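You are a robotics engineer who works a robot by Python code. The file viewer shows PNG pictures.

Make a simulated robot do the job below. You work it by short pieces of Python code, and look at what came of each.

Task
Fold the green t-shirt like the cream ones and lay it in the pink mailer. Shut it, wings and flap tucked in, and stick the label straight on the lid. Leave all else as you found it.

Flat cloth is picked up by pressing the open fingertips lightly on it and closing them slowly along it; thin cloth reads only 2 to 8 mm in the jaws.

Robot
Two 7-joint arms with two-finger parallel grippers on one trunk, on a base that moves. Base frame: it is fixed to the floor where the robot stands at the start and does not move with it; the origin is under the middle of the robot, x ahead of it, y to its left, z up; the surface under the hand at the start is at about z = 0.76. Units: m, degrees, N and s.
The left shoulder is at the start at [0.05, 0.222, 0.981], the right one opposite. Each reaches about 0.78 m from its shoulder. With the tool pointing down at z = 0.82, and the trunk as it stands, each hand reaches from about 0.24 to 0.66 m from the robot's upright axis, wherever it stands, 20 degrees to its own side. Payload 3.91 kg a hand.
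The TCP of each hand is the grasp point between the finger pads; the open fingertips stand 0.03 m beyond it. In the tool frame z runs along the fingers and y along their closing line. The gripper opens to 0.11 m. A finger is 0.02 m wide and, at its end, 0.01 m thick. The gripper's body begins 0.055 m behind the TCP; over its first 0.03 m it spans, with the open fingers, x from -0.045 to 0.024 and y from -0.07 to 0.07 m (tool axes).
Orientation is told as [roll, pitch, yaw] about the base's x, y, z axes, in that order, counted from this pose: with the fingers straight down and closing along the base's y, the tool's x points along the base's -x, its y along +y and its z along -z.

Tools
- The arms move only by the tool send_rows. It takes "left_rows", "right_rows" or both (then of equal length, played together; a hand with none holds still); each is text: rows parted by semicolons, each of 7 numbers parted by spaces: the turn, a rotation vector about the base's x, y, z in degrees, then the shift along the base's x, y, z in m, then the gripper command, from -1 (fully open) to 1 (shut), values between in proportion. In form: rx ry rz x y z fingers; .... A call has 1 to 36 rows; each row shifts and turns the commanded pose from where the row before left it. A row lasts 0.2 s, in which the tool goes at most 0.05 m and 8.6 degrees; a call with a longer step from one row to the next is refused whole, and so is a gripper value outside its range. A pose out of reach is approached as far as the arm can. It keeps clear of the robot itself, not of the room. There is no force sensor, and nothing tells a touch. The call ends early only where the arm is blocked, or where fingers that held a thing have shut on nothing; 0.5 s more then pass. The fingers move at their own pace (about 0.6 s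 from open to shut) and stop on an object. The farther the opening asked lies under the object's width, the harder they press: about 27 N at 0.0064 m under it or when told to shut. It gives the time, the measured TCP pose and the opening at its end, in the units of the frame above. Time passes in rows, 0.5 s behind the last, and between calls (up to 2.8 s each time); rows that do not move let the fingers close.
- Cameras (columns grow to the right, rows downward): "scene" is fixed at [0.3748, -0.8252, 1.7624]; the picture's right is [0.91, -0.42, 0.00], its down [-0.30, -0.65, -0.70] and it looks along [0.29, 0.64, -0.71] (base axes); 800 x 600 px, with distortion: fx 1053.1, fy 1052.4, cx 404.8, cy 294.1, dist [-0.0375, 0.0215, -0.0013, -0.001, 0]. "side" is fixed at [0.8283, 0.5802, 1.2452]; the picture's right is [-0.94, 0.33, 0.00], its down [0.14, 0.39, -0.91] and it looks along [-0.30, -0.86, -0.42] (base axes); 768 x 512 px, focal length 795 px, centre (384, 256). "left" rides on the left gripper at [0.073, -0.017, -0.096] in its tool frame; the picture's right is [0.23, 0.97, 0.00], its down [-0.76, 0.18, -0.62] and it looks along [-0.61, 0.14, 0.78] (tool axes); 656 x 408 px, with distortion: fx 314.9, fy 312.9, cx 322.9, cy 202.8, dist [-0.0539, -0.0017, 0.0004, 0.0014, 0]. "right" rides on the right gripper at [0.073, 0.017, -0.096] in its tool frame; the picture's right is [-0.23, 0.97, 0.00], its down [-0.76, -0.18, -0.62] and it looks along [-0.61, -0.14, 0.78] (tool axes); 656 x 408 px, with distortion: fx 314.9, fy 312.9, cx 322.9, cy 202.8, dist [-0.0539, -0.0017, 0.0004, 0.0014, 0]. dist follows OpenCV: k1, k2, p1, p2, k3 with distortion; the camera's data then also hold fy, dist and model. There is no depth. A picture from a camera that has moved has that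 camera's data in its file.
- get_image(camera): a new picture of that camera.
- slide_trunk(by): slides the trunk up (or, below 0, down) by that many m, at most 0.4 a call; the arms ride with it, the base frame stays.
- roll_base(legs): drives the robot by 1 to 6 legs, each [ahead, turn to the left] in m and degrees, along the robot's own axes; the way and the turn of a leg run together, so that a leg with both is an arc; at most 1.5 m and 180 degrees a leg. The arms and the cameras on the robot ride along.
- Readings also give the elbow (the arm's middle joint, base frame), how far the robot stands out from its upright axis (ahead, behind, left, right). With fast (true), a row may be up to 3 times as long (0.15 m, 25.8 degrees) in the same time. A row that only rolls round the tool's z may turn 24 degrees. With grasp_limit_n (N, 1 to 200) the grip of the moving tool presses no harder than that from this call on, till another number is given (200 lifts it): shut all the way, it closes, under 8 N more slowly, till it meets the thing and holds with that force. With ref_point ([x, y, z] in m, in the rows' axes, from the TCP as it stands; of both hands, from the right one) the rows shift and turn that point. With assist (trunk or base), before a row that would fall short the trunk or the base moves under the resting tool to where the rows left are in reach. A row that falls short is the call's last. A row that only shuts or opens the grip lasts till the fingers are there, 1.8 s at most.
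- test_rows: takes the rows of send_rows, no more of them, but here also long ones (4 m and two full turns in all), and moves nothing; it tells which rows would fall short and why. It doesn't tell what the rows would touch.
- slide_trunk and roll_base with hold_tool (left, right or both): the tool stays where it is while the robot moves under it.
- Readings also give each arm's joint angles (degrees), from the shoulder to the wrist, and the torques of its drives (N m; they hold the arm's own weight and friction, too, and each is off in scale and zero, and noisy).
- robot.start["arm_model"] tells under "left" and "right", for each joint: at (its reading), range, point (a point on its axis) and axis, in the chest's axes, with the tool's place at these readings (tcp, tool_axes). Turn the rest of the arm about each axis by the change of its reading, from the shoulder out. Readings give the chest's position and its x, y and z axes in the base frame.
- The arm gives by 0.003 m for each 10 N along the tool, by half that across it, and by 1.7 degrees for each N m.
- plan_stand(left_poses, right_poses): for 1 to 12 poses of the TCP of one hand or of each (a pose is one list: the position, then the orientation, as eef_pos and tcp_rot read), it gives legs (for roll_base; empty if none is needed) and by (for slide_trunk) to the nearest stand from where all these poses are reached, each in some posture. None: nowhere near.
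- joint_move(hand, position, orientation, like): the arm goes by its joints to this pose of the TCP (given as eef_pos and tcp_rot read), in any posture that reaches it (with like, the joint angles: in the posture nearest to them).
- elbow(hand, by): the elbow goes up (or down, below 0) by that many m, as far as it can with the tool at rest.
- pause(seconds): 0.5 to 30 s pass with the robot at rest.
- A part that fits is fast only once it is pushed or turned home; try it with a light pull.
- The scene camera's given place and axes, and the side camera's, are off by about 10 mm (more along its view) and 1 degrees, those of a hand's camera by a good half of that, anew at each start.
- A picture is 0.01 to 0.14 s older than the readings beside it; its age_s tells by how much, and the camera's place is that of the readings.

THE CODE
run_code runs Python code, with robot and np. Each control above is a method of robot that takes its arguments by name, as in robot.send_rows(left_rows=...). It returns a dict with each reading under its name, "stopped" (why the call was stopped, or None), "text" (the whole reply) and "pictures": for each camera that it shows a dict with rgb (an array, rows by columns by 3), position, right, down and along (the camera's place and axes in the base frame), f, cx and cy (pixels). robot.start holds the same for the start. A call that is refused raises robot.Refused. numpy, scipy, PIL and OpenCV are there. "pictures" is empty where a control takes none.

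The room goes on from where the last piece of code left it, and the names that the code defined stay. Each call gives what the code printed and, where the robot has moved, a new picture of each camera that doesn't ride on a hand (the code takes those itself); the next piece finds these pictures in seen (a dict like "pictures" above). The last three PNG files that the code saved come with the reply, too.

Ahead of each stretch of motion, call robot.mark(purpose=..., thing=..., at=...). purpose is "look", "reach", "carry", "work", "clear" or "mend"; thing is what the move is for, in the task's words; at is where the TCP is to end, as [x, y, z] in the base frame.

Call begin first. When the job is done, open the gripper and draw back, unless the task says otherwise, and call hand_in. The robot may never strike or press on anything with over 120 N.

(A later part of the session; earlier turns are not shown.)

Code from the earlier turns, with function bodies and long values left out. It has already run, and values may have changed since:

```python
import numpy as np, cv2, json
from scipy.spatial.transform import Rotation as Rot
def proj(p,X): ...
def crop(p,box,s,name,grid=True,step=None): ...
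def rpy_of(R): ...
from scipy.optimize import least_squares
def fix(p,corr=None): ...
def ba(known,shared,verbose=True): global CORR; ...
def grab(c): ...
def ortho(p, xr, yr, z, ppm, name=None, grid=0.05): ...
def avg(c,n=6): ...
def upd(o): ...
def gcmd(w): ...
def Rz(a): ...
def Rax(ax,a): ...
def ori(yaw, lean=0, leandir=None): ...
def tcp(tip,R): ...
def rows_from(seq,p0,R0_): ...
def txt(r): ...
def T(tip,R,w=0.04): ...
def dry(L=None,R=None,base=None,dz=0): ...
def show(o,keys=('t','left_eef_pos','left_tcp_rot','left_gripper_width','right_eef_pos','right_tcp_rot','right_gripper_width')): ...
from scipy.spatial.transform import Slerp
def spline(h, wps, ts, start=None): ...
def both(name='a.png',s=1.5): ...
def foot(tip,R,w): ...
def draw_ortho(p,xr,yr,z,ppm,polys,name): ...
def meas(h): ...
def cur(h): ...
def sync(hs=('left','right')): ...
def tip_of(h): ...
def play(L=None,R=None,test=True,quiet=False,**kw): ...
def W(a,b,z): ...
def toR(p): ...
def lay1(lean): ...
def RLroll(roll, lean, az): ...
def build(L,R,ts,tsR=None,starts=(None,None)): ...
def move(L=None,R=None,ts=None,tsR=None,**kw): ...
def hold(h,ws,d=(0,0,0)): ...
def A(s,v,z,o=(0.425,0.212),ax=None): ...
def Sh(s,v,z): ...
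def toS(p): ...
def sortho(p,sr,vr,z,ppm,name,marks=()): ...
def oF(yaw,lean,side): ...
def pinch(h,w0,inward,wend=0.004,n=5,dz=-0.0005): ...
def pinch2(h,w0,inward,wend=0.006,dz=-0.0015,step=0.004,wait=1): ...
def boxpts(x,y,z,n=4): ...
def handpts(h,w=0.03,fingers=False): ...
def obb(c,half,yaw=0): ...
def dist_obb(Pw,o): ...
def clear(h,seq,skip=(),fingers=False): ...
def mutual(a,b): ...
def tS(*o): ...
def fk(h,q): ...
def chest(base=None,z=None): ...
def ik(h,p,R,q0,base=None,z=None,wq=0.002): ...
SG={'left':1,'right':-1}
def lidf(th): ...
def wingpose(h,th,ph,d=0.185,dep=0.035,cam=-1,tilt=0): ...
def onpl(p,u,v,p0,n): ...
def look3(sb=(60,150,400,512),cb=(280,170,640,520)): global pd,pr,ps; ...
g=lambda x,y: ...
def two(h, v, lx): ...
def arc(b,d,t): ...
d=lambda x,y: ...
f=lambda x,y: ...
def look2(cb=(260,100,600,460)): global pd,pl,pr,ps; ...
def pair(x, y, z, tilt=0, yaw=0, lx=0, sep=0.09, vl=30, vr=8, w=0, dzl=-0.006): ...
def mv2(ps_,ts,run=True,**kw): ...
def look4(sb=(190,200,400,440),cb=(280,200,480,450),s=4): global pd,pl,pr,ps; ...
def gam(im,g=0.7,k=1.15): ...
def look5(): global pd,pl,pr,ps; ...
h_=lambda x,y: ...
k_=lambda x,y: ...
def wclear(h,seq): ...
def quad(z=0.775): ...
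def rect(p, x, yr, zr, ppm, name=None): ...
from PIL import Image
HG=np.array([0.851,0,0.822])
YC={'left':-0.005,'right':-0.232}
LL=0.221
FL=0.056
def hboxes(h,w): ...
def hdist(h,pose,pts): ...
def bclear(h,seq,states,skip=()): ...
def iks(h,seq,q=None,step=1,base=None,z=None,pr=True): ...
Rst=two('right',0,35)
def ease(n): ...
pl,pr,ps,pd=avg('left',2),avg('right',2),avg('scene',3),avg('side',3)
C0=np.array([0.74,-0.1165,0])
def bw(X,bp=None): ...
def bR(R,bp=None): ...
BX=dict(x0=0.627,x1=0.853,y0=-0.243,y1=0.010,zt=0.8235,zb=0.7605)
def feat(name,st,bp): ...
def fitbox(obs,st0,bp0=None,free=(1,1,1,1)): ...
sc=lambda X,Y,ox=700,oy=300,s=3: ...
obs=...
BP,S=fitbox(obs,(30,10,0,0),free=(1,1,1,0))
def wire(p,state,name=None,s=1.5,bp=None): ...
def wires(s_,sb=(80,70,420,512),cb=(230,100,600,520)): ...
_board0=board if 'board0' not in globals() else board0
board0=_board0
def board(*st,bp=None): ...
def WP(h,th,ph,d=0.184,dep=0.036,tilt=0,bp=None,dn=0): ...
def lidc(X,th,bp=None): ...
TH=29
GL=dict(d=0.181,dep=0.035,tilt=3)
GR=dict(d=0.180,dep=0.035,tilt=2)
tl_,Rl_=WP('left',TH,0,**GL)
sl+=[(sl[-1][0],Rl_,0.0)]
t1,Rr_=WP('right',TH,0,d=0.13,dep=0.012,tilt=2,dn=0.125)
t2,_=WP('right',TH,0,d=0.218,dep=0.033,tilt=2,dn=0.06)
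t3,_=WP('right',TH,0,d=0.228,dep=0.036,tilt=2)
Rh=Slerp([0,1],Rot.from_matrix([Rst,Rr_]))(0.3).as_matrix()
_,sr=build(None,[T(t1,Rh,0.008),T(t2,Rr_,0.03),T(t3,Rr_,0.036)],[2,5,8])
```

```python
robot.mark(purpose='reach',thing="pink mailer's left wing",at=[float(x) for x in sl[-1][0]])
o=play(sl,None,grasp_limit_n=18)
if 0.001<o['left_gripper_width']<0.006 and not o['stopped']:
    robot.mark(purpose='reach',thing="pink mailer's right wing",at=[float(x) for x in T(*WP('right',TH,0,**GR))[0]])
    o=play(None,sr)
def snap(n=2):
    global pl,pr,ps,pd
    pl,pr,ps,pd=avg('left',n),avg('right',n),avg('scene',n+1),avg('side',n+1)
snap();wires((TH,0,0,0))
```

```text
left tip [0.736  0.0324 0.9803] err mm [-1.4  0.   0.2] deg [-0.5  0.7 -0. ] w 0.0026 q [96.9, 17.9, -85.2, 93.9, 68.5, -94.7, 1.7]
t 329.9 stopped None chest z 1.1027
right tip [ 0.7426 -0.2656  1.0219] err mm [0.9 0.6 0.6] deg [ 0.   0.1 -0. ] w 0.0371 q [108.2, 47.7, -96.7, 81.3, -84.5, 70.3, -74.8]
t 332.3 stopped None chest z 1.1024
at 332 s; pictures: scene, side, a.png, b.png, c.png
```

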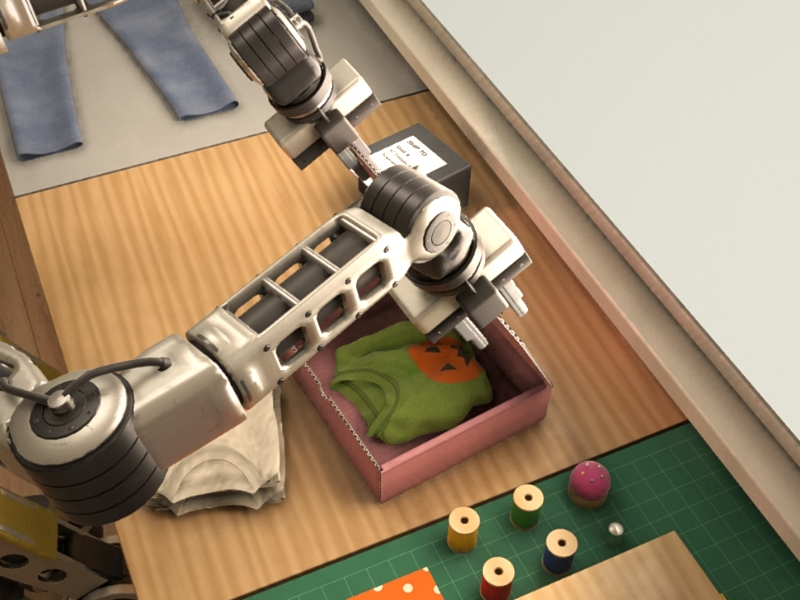

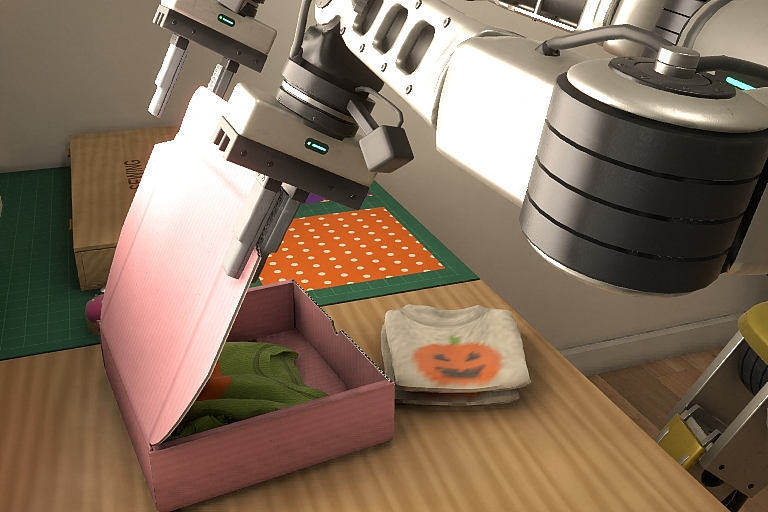

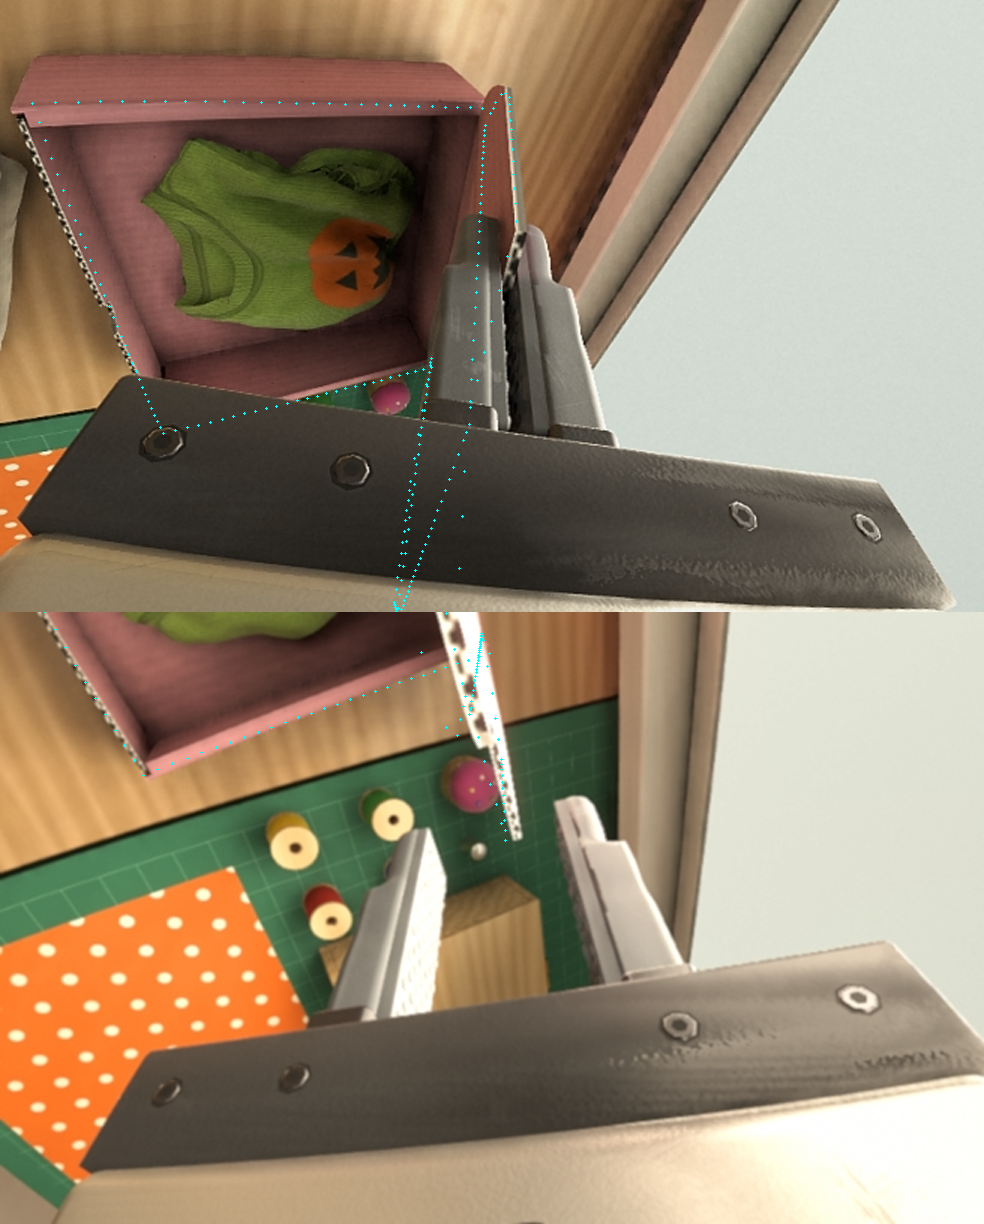

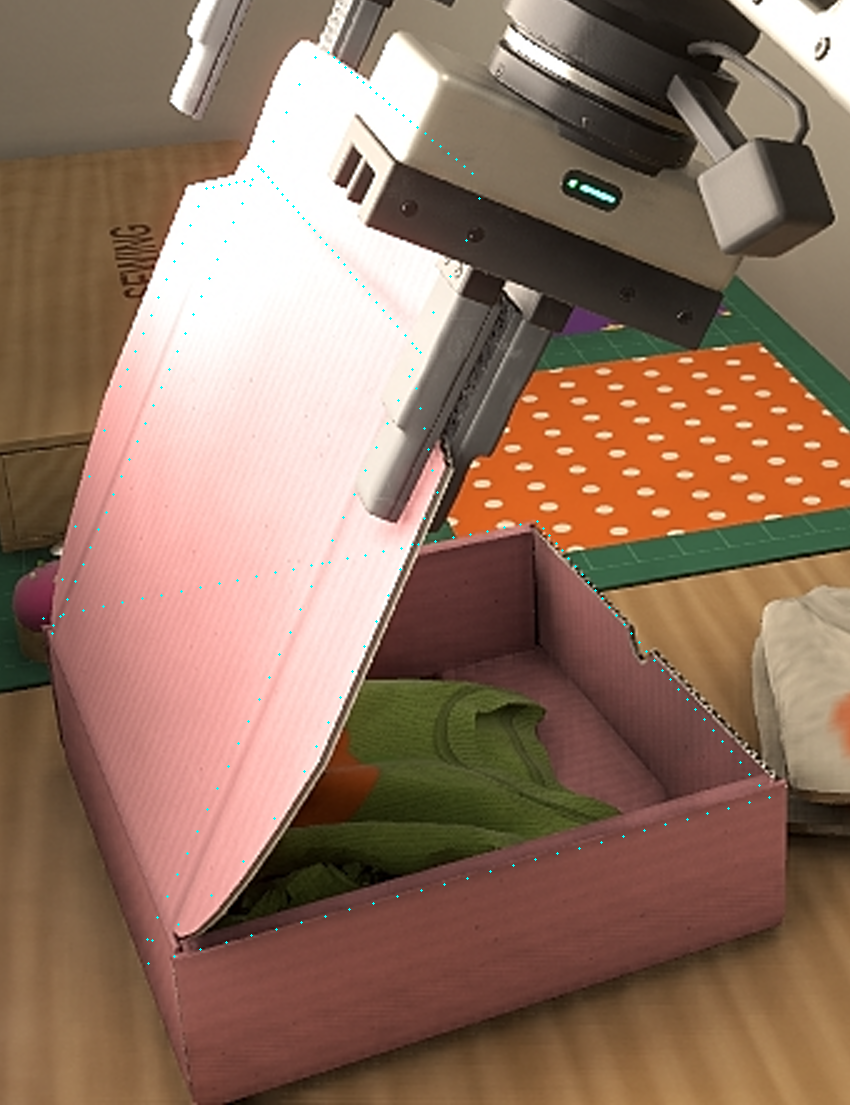

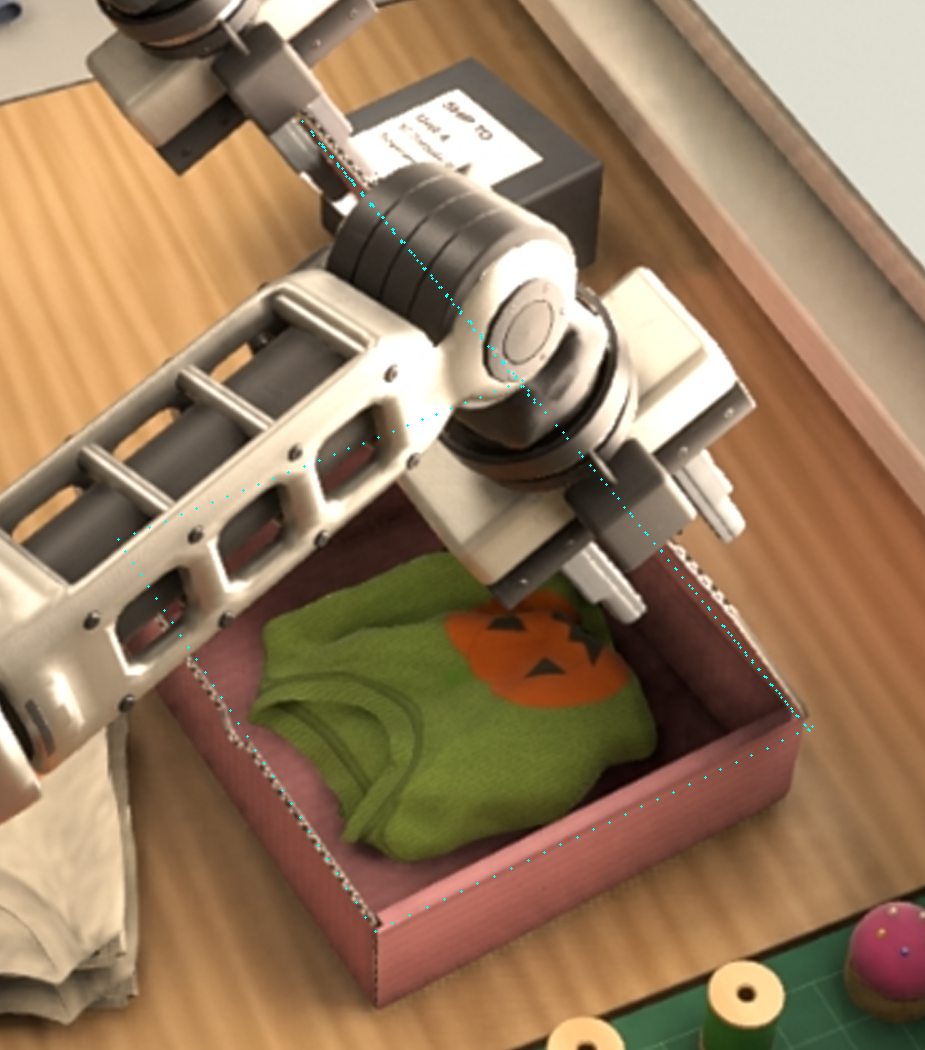

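```python
La41,Ra41,Sa41,Da41=pl,pr,ps,pd
crop(pd,(80,70,410,512),3,'a.png');crop(pl,(0,20,420,300),3,'b.png');crop(pr,(30,0,430,200),3,'c.png')
```

```text
at 332 s; pictures: a.png, b.png, c.png
```

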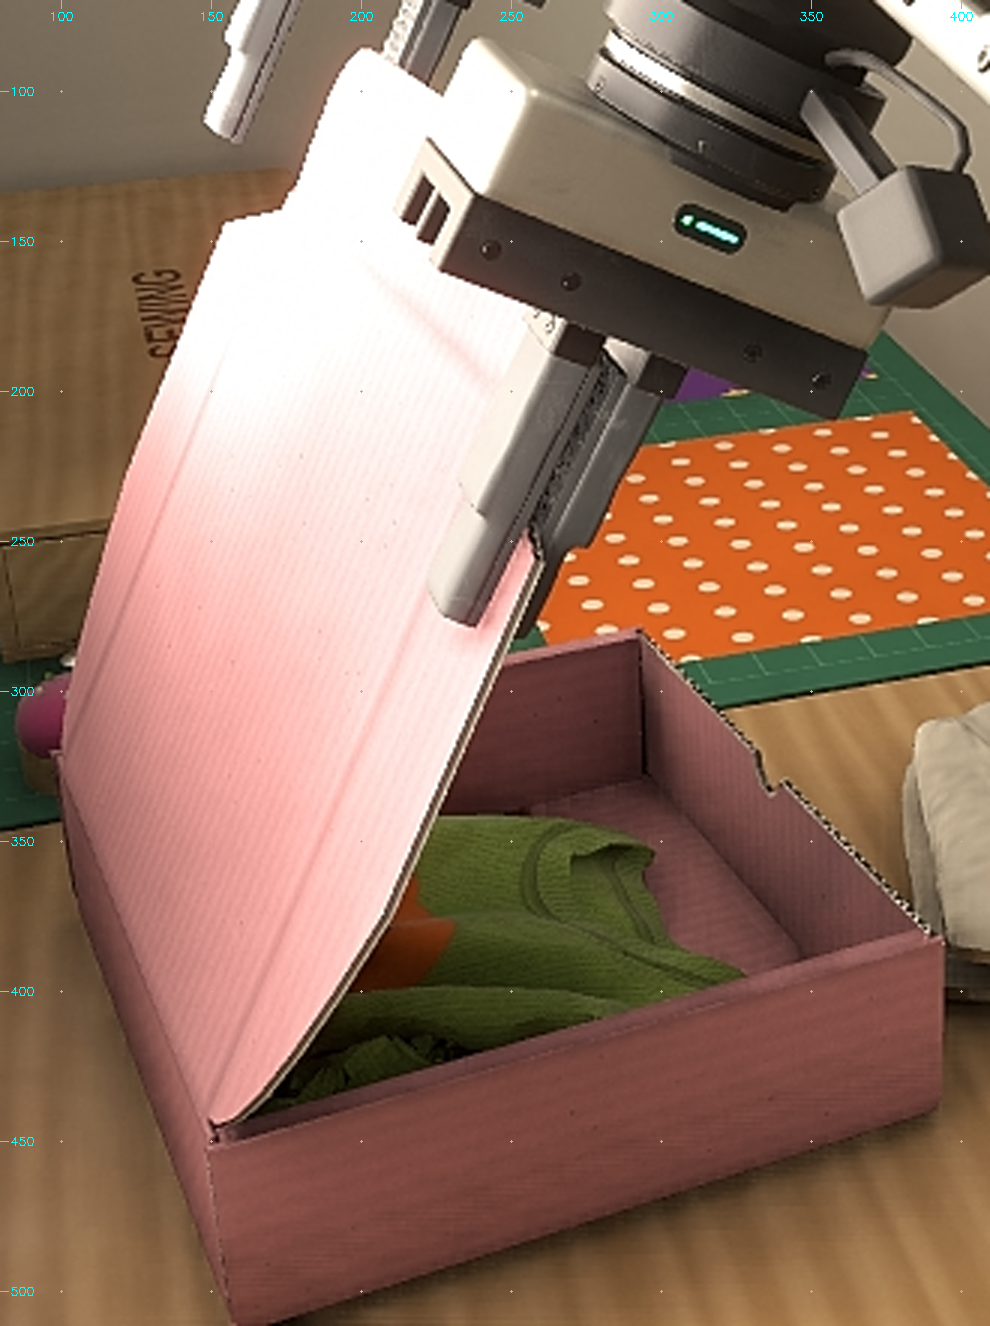

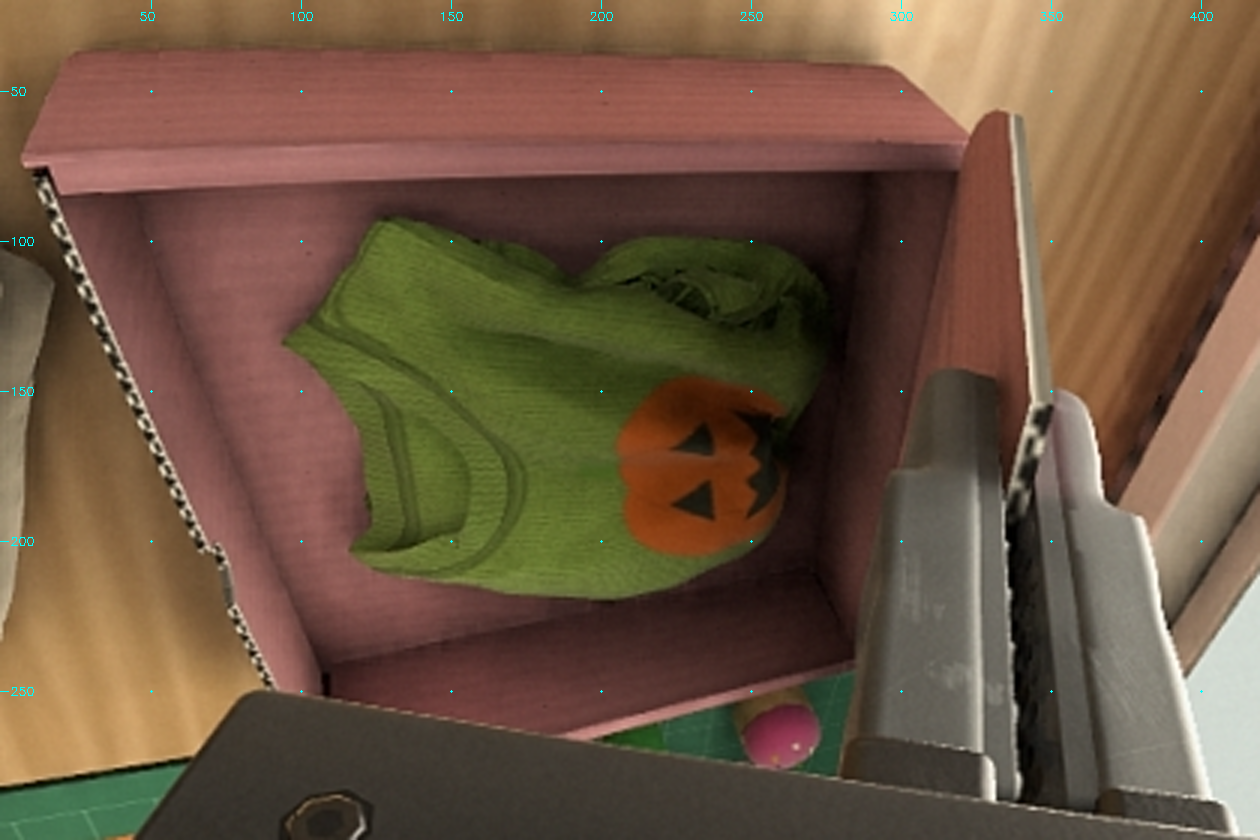

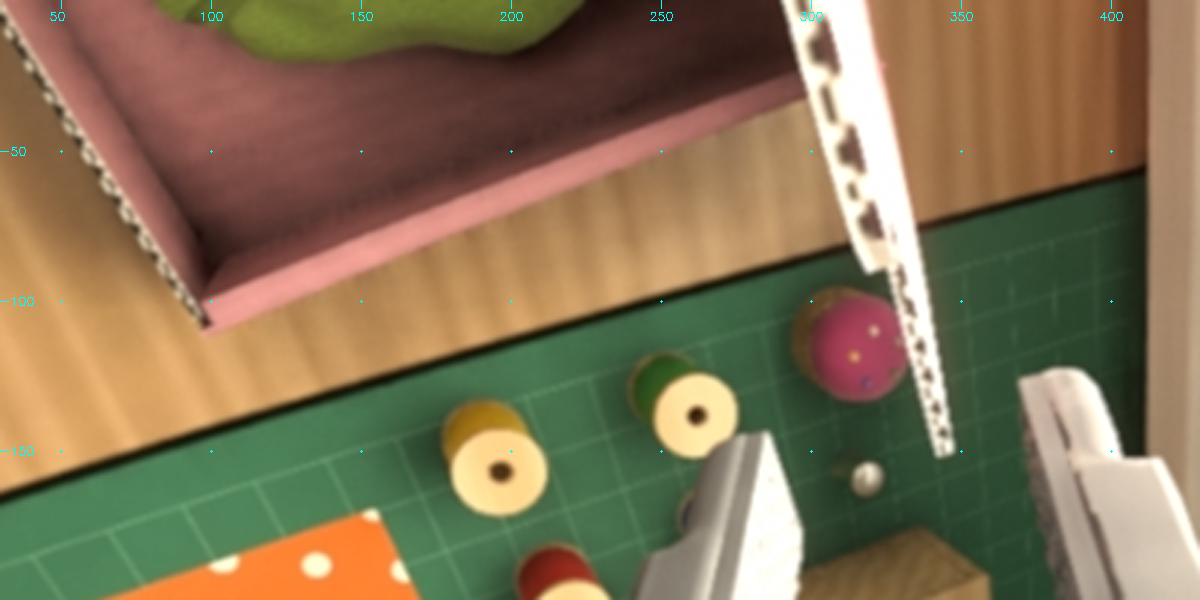

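```python
cr=lambda X,Y,ox,oy,s=3:(ox+(X+.5)/s-.5,oy+(Y+.5)/s-.5)
obs=[(ps,'FRt',*cr(380,932,230,100,2.5)),(ps,'BRt',*cr(803,720,230,100,2.5)),(ps,'FRb',*cr(379,1006,230,100,2.5)),(ps,'BRb',*cr(788,796,230,100,2.5)),
(pd,'FLt',*cr(943,940,80,70)),(pd,'FLb',*cr(938,1106,80,70)),(pd,'BLt',*cr(208,1148,80,70)),(pd,'FRt',*cr(641,628,80,70)),(pd,'wrc',*cr(226,225,80,70)),(pd,'wrr',*cr(282,210,80,70)),(pd,'wlc',*cr(539,560,80,70)),
(pl,'BLb',*cr(893,66,0,20)),(pl,'FLb',*cr(72,52,0,20)),(pl,'FLt',*cr(22,158,0,20)),(pl,'wlc',*cr(1043,405,0,20)),(pr,'FRt',*cr(205,333,30,0)),(pr,'wrc',*cr(945,455,30,0))]
bp_,S=fitbox(obs,(28,3,0,0),free=(1,1,1,0))
# 6-dof version
def fit6(obs,st0,free=(1,1,1,0)):
    x0=np.array([BP[0]*1000,BP[1]*1000,BP[2],*st0,0,0,0],float)
    def one(x):
        out=[];Q=Rot.from_rotvec(np.radians([x[8],x[9],0])).as_matrix();c=np.array([0.73,-0.116,0.7605])
        for p,nm,u_,v_ in obs:
            X=Q@(feat(nm,x[3:7],[x[0]/1000,x[1]/1000,x[2]])-c)+c+[0,0,x[7]/1000];dist=(X-p['position'])@p['along'];out.append((proj(p,X[None])[0]-[u_,v_])*dist/p['f']*1000)
        return np.array(out)
    o_=least_squares(lambda x:np.concatenate([one(x).ravel(),(x-x0)*np.array([0.01]*3+[0.01 if f else 50 for f in free]+[0.01]*3)]),x0,loss='soft_l1',f_scale=1.5)
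    print('6dof',np.round(o_.x,1),'rms',np.sqrt((one(o_.x)**2).mean()).round(2))
fit6(obs,S)
```

```text
FRt [-0.2  1. ]; BRt [ 1.6 -1.4]; FRb [0.  3.7]; BRb [1.1 1.7]; FLt [-0.4  2. ]; FLb [0.5 1.1]; BLt [1. 3.]; FRt [-0.2 -2. ]; wrc [ 2.  -0.3]; wrr [ 0.5 -1.2]; wlc [-1.3  4.4]; BLb [-2.6  0.2]; FLb [-0.1  1.2]; FLt [0.6 0.1]; wlc [-0.3 -2.4]; FRt [-0.3 -0.3]; wrc [ 0.9 -3.6]; 
BP [-15.96   2.36   7.12] state [27.  -1.6  2.8  0. ]
6dof [-15.4   4.5   7.   27.1   0.6   1.8  -0.    1.4   1.   -0. ] rms 0.93
at 332 s; pictures: none, as the robot has not moved
```

```python
B6=np.array([-0.0154,0.0045,7.0,0.0014,1.0,0.0]);TH=27.1
def W6(h,th,ph,b6,**g):
    tip,R=WP(h,th,ph,bp=b6[:3],**g);Q=Rot.from_rotvec(np.radians([b6[4],b6[5],0])).as_matrix();c=np.array([0.73,-0.116,0.7605])
    return Q@(tip-c)+c+[0,0,b6[3]],Q@R
def lid6(X,th,b6):
    Q=Rot.from_rotvec(np.radians([b6[4],b6[5],0])).as_matrix();c=np.array([0.73,-0.116,0.7605]);return lidc(Q.T@(np.array(X)-c-[0,0,b6[3]])+c,th,b6[:3])
print('left in lid frame',lid6(tip_of('left'),TH,B6),'right',lid6(tip_of('right'),TH,B6))
tl2,Rl2=W6('left',TH,0,B6,**GL);print(np.degrees(Rot.from_matrix(Rl2.T@meas('left')[1]).as_rotvec()).round(1))
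tr_,Rr_=W6('right',TH,1,B6,**GR)
sr=spline('right',[T(tr_,Rr_,0.014)],[4]);sr+=[(sr[-1][0],Rr_,0.0)]
BP=B6[:3].copy();bclear('right',sr,[(TH,0,1,0)]*5)
robot.mark(purpose='reach',thing="pink mailer's right wing",at=[float(x) for x in sr[-1][0]])
o=play(None,sr,grasp_limit_n=18)
snap();wires((TH,0,0,0))
```

```text
left in lid frame [0.1742 0.0292 0.0015] right [ 0.2297 -0.2667  0.0074]
[-1.4 -2.1  1.3]
right {'lid': (0.0288, 'tip+', 4), 'wleft': (0.191, 'cam', 4), 'wright': (-0.0009, 'tip+', 4), 'flap': (0.0135, 'cam', 4)}
right tip [ 0.7716 -0.2614  0.9809] err mm [0.4 0.2 0. ] deg [ 0.2 -0.1  0.1] w 0.0024 q [102.4, 42.3, -96.6, 72.4, -83.3, 67.0, -79.5]
t 334.6 stopped None chest z 1.1024
at 335 s; pictures: scene, side, a.png, b.png, c.png
```

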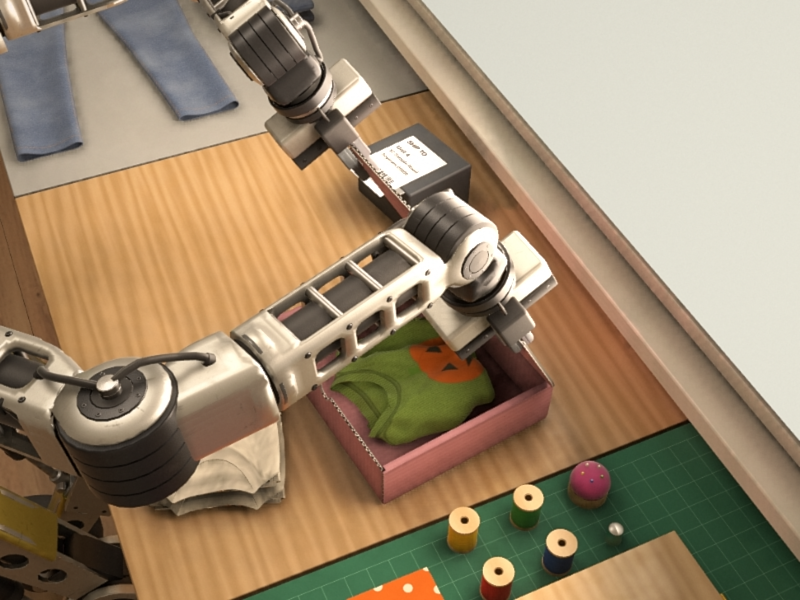

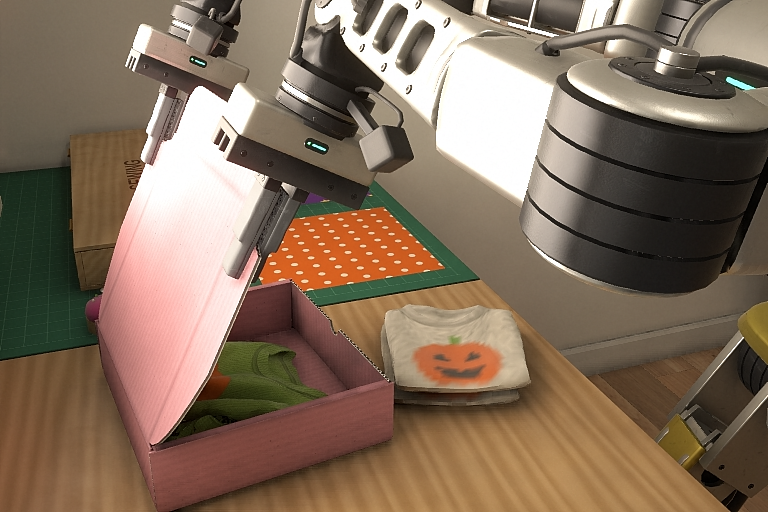

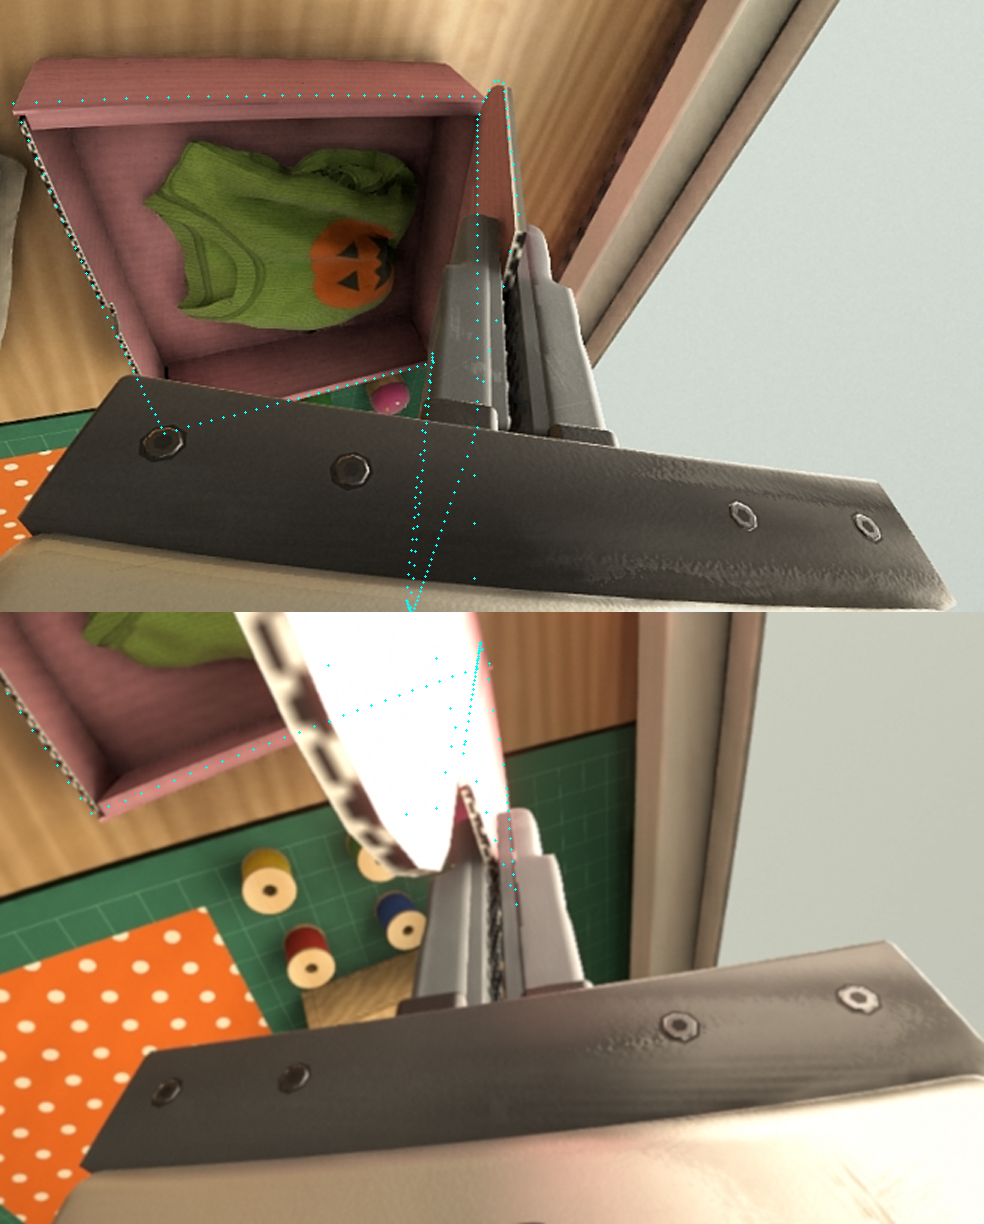

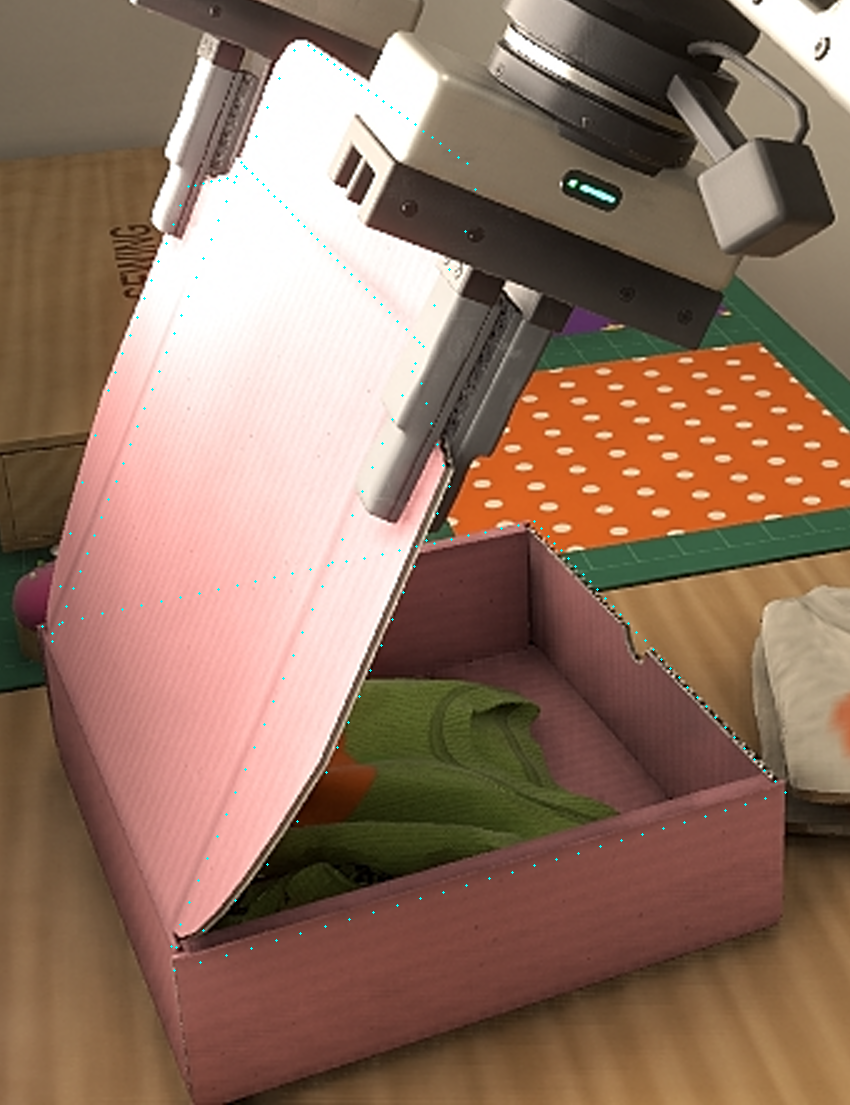

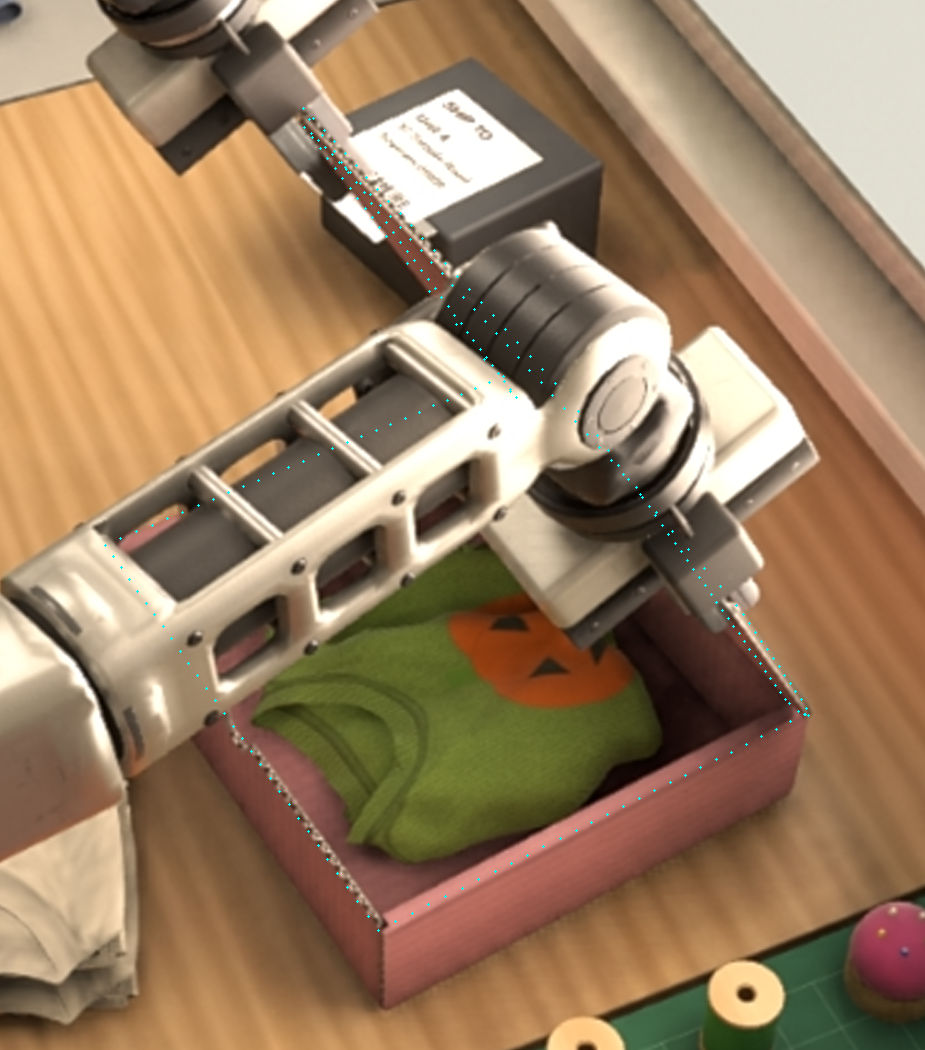

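```python
La42,Ra42,Sa42,Da42=pl,pr,ps,pd
def hwire(p,h,box,s,name,parts=('lump','body'),extra=None):
    im=cv2.resize(p['rgb'],None,fx=s,fy=s,interpolation=cv2.INTER_CUBIC);P,Q=meas(h)
    for k in parts:
        b=np.array(hboxes(h,0.003)[k]);c=np.array([[b[0,i],b[1,j],b[2,l]] for i in(0,1) for j in(0,1) for l in(0,1)]);uv=(proj(p,c@Q.T+P)+.5)*s-.5
        for i in range(8):
            for j in range(i):
                if bin(i^j).count('1')==1: cv2.line(im,tuple(np.round(uv[i]).astype(int).tolist()),tuple(np.round(uv[j]).astype(int).tolist()),(0,255,255) if k=='lump' else (255,255,0),1)
    Image.fromarray(im[box[1]*s:box[3]*s,box[0]*s:box[2]*s]).save(name)
hwire(ps,'right',(420,220,580,380),6,'a.png');hwire(ps,'left',(250,50,410,210),6,'b.png')
```

```text
at 335 s; pictures: a.png, b.png
```

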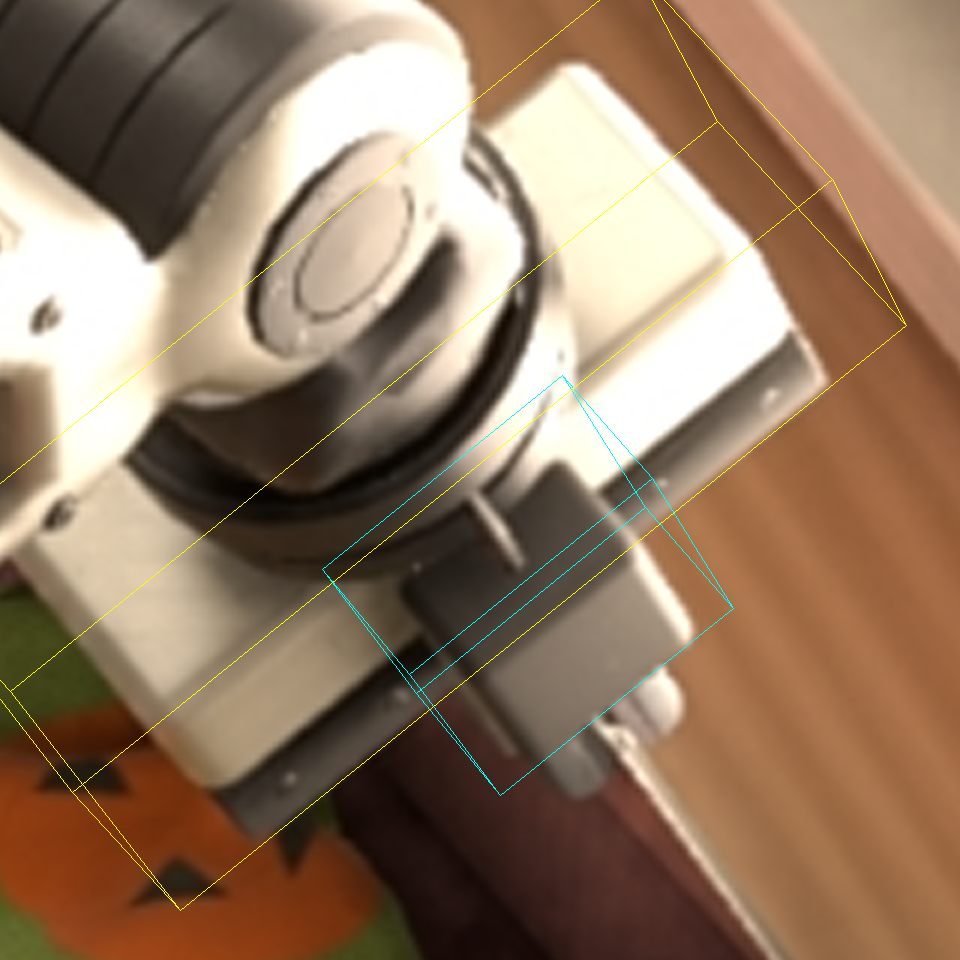

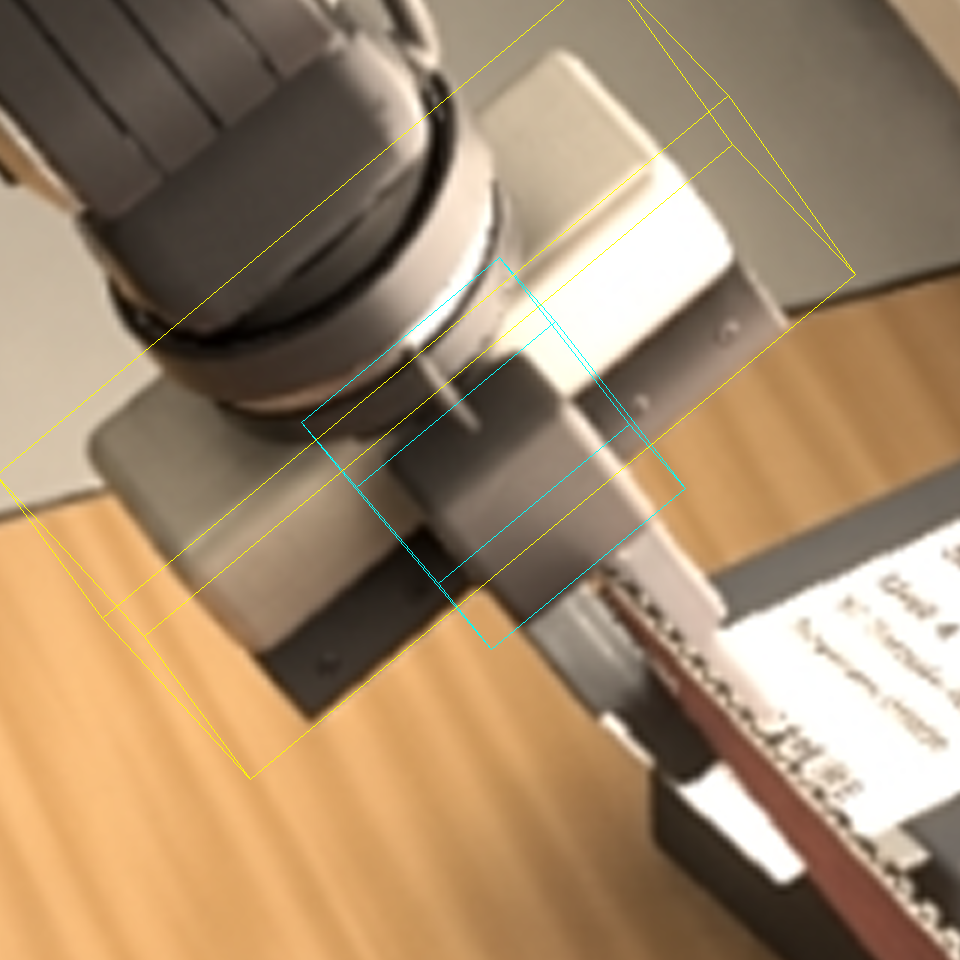

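```python
def hboxes(h,w):
    sg=-1 if h=='left' else 1;by=max(0.058,w/2+0.016)
    B={'body':((-0.024,0.024),(-by,by),(-0.095,-0.055)),'lump':((-0.045,-0.024),(-0.017,0.017),(-0.10,-0.061)),'cam':((0.055,0.097),(sg*0.017-0.022,sg*0.017+0.022),(-0.122,-0.078)),'wrist':((-0.045,0.045),(-0.045,0.045),(-0.225,-0.095))}
    for s,k in((1,'+'),(-1,'-')):
        B['tip'+k]=((-0.01,0.01),tuple(sorted((s*w/2,s*(w/2+0.01)))),(0.01,0.03));B['fin'+k]=((-0.011,0.011),tuple(sorted((s*w/2,s*(w/2+0.016)))),(-0.055,0.01))
    return B
for h in('left','right'):
    a_=lid6(tip_of(h),TH,B6);b_=lid6(tip_of(h)-meas(h)[1][:,2]*0.1,TH,B6);print(h,a_,'tilt',np.degrees(np.arctan2(SG[h]*(b_[1]-a_[1]),b_[0]-a_[0])).round(1),'out',np.degrees((b_[2]-a_[2])/0.1).round(1))
BF=np.array([0.004,0,0,0,0,0.]);TH2=33;PH=94
GL=dict(d=0.1745,dep=0.0338,tilt=6.5);GR=dict(d=0.180,dep=0.035,tilt=2)
def foldseq(n=15):
    out={'left':[],'right':[]};st=[]
    for h,g in(('left',GL),('right',GR)):
        p0,Q0=cur(h);m=T(*W6(h,TH,0 if h=='left' else 1,B6,**g));dp=p0-m[0];dr=Rot.from_matrix(m[1].T@Q0).as_rotvec()
        for k in ease(n):
            b=B6+(BF-B6)*k;th=TH+(TH2-TH)*k;ph=PH*k+(0 if h=='left' else 1-k);r=max(0,1-k/0.4)
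            p,Q,_=T(*W6(h,th,ph,b,**g));out[h].append((p+dp*r,Q@Rot.from_rotvec(dr*r).as_matrix(),0.0))
            if h=='left': st.append((th,ph,ph,0,b))
    return out['left'],out['right'],st
fl,fr,fs=foldseq(17)
for i in(3,6,8,11,16):
    BP=fs[i][4][:3]
    for h,sq in(('left',fl),('right',fr)): bclear(h,[sq[i]],[fs[i][:4]],skip=(('w'+h,'tip'),('w'+h,'fin')))
BP=B6[:3].copy()
mutual(fl,fr);a=iks('left',fl,step=4);b=iks('right',fr,step=4);dry(fl,fr)
ll=[T(*W6('left',th,PH,BF,**GL),0) for th in np.linspace(36,63,7)];lr=[T(*W6('right',th,PH,BF,**GR),0) for th in np.linspace(36,63,7)]
iks('left',ll,q=a[-1][0],step=3);iks('right',lr,q=b[-1][0],step=3);clear('left',ll,skip=('lid',),fingers=True);clear('right',lr,skip=('lid',),fingers=True);dry(fl+ll,fr+lr)
```

```text
left [0.1742 0.0294 0.0015] tilt 5.0 out 1.3
right [ 0.1798 -0.2667  0.0002] tilt 2.2 out 0.2
left {'lid': (0.0211, 'tip+', 0), 'wleft': (0.0511, 'body', 0), 'wright': (0.2243, 'lump', 0), 'flap': (0.0026, 'lump', 0)}
right {'lid': (0.0282, 'fin+', 0), 'wleft': (0.1912, 'cam', 0), 'wright': (0.0537, 'body', 0), 'flap': (0.0134, 'cam', 0)}
left {'lid': (0.0216, 'tip+', 0), 'wleft': (0.0515, 'body', 0), 'wright': (0.2201, 'body', 0), 'flap': (0.0034, 'lump', 0)}
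right {'lid': (0.027, 'fin-', 0), 'wleft': (0.1988, 'cam', 0), 'wright': (0.0534, 'body', 0), 'flap': (0.0166, 'cam', 0)}
left {'lid': (0.0223, 'tip-', 0), 'wleft': (0.0514, 'body', 0), 'wright': (0.2048, 'body', 0), 'flap': (0.003, 'lump', 0)}
right {'lid': (0.026, 'fin-', 0), 'wleft': (0.2049, 'body', 0), 'wright': (0.0531, 'body', 0), 'flap': (0.0192, 'cam', 0)}
left {'lid': (0.0233, 'tip-', 0), 'wleft': (0.051, 'body', 0), 'wright': (0.186, 'body', 0), 'flap': (0.0018, 'lump', 0)}
right {'lid': (0.025, 'fin-', 0), 'wleft': (0.1863, 'body', 0), 'wright': (0.053, 'body', 0), 'flap': (0.0161, 'body', 0)}
left {'lid': (0.0231, 'tip-', 0), 'wleft': (0.0506, 'body', 0), 'wright': (0.1723, 'body', 0), 'flap': (-0.0013, 'lump', 0)}
right {'lid': (0.0236, 'fin-', 0), 'wleft': (0.175, 'body', 0), 'wright': (0.053, 'body', 0), 'flap': (0.01, 'body', 0)}
hands apart 0.079 16
0 [ 97.  17. -86.  93.  68. -95.   3.] 0.0 elbow [0.61 0.32 1.14]
4 [ 94.  18. -84.  96.  63. -95.  23.] 0.0 elbow [0.61 0.32 1.13]
8 [ 90.  15. -83.  98.  55. -98.  54.] 0.0 elbow [0.61 0.31 1.1 ]
12 [  85.   11.  -81.   96.   47. -101.   81.] 0.0 elbow [0.61 0.29 1.08]
16 [  83.    9.  -79.   94.   44. -103.   93.] 0.0 elbow [0.61 0.28 1.07]
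0 [103.  43. -97.  73. -84.  67. -78.] 0.0 elbow [ 0.39 -0.35  1.15]
4 [103.  47. -98.  80. -87.  64. -53.] 0.0 elbow [ 0.37 -0.36  1.15]
8 [ 103.   51. -100.   90.  -93.   60.  -13.] 0.0 elbow [ 0.36 -0.37  1.14]
12 [ 102.   52. -100.   97. -101.   60.   25.] 0.0 elbow [ 0.35 -0.38  1.14]
16 [ 102.   52.  -99.  100. -105.   60.   44.] 0.0 elbow [ 0.35 -0.37  1.14]
every row is in reach
0 [  82.    9.  -81.   96.   40. -103.   96.] 0.0 elbow [0.61 0.28 1.07]
3 [  79.    7.  -93.  104.   25. -107.  107.] 0.0 elbow [0.6  0.27 1.04]
6 [  75.    3. -106.  103.    9. -111.  117.] 0.0 elbow [0.59 0.25 1.02]
0 [ 100.   54. -100.  104. -110.   58.   48.] 0.0 elbow [ 0.34 -0.38  1.13]
3 [  90.   64. -101.  118. -140.   47.   67.] 0.0 elbow [ 0.3 -0.4  1.1]
6 [  11.   47.  -22.  121. -162.   47.   38.] 0.0 elbow [ 0.22 -0.34  0.9 ]
left {'table': (0.058, 6), 'printer': (0.195, 3), 'label': (0.178, 6), 'box': (0.037, 6), 'stack': (0.021, 6)}
right {'table': (0.102, 6), 'printer': (0.373, 4), 'label': (0.361, 6), 'box': (0.039, 6), 'stack': (0.086, 6)}
every row is in reach
at 335 s; pictures: scene, side
```

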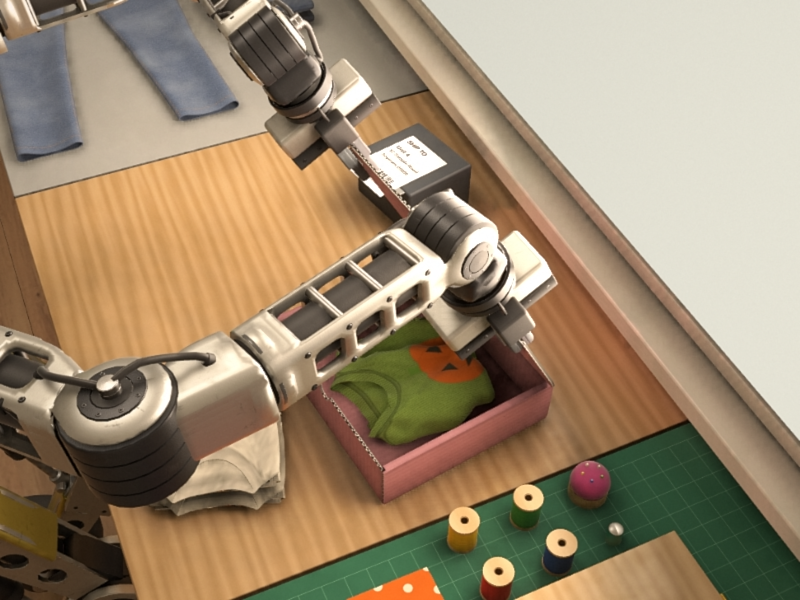

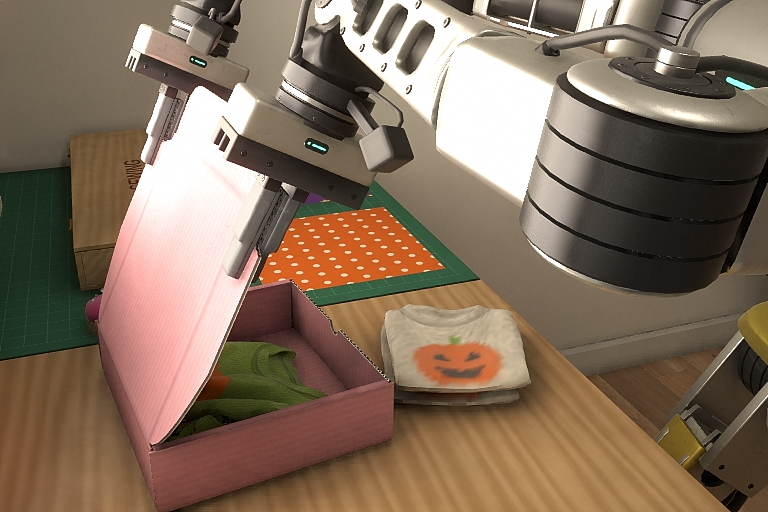

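```python
robot.mark(purpose='work',thing="pink mailer's wings",at=[float(x) for x in fr[-1][0]])
o=play(fl,fr)
BP=BF[:3].copy();snap();wires((TH2,PH,PH,0))
```

```text
left tip [ 0.7314 -0.006   0.9526] err mm [-0.5  1.1  2.5] deg [ 0.1 -0.5  0.8] w 0.0026 q [83.3, 8.8, -79.3, 94.4, 43.3, -103.7, 94.0]
right tip [ 0.727  -0.2304  0.954 ] err mm [-0.8 -0.9 -0. ] deg [ 0.4 -0.2 -0.3] w 0.0026 q [102.3, 51.9, -100.7, 100.4, -104.8, 59.4, 45.2]
t 338.5 stopped None chest z 1.1037
at 338 s; pictures: scene, side, a.png, b.png, c.png
```

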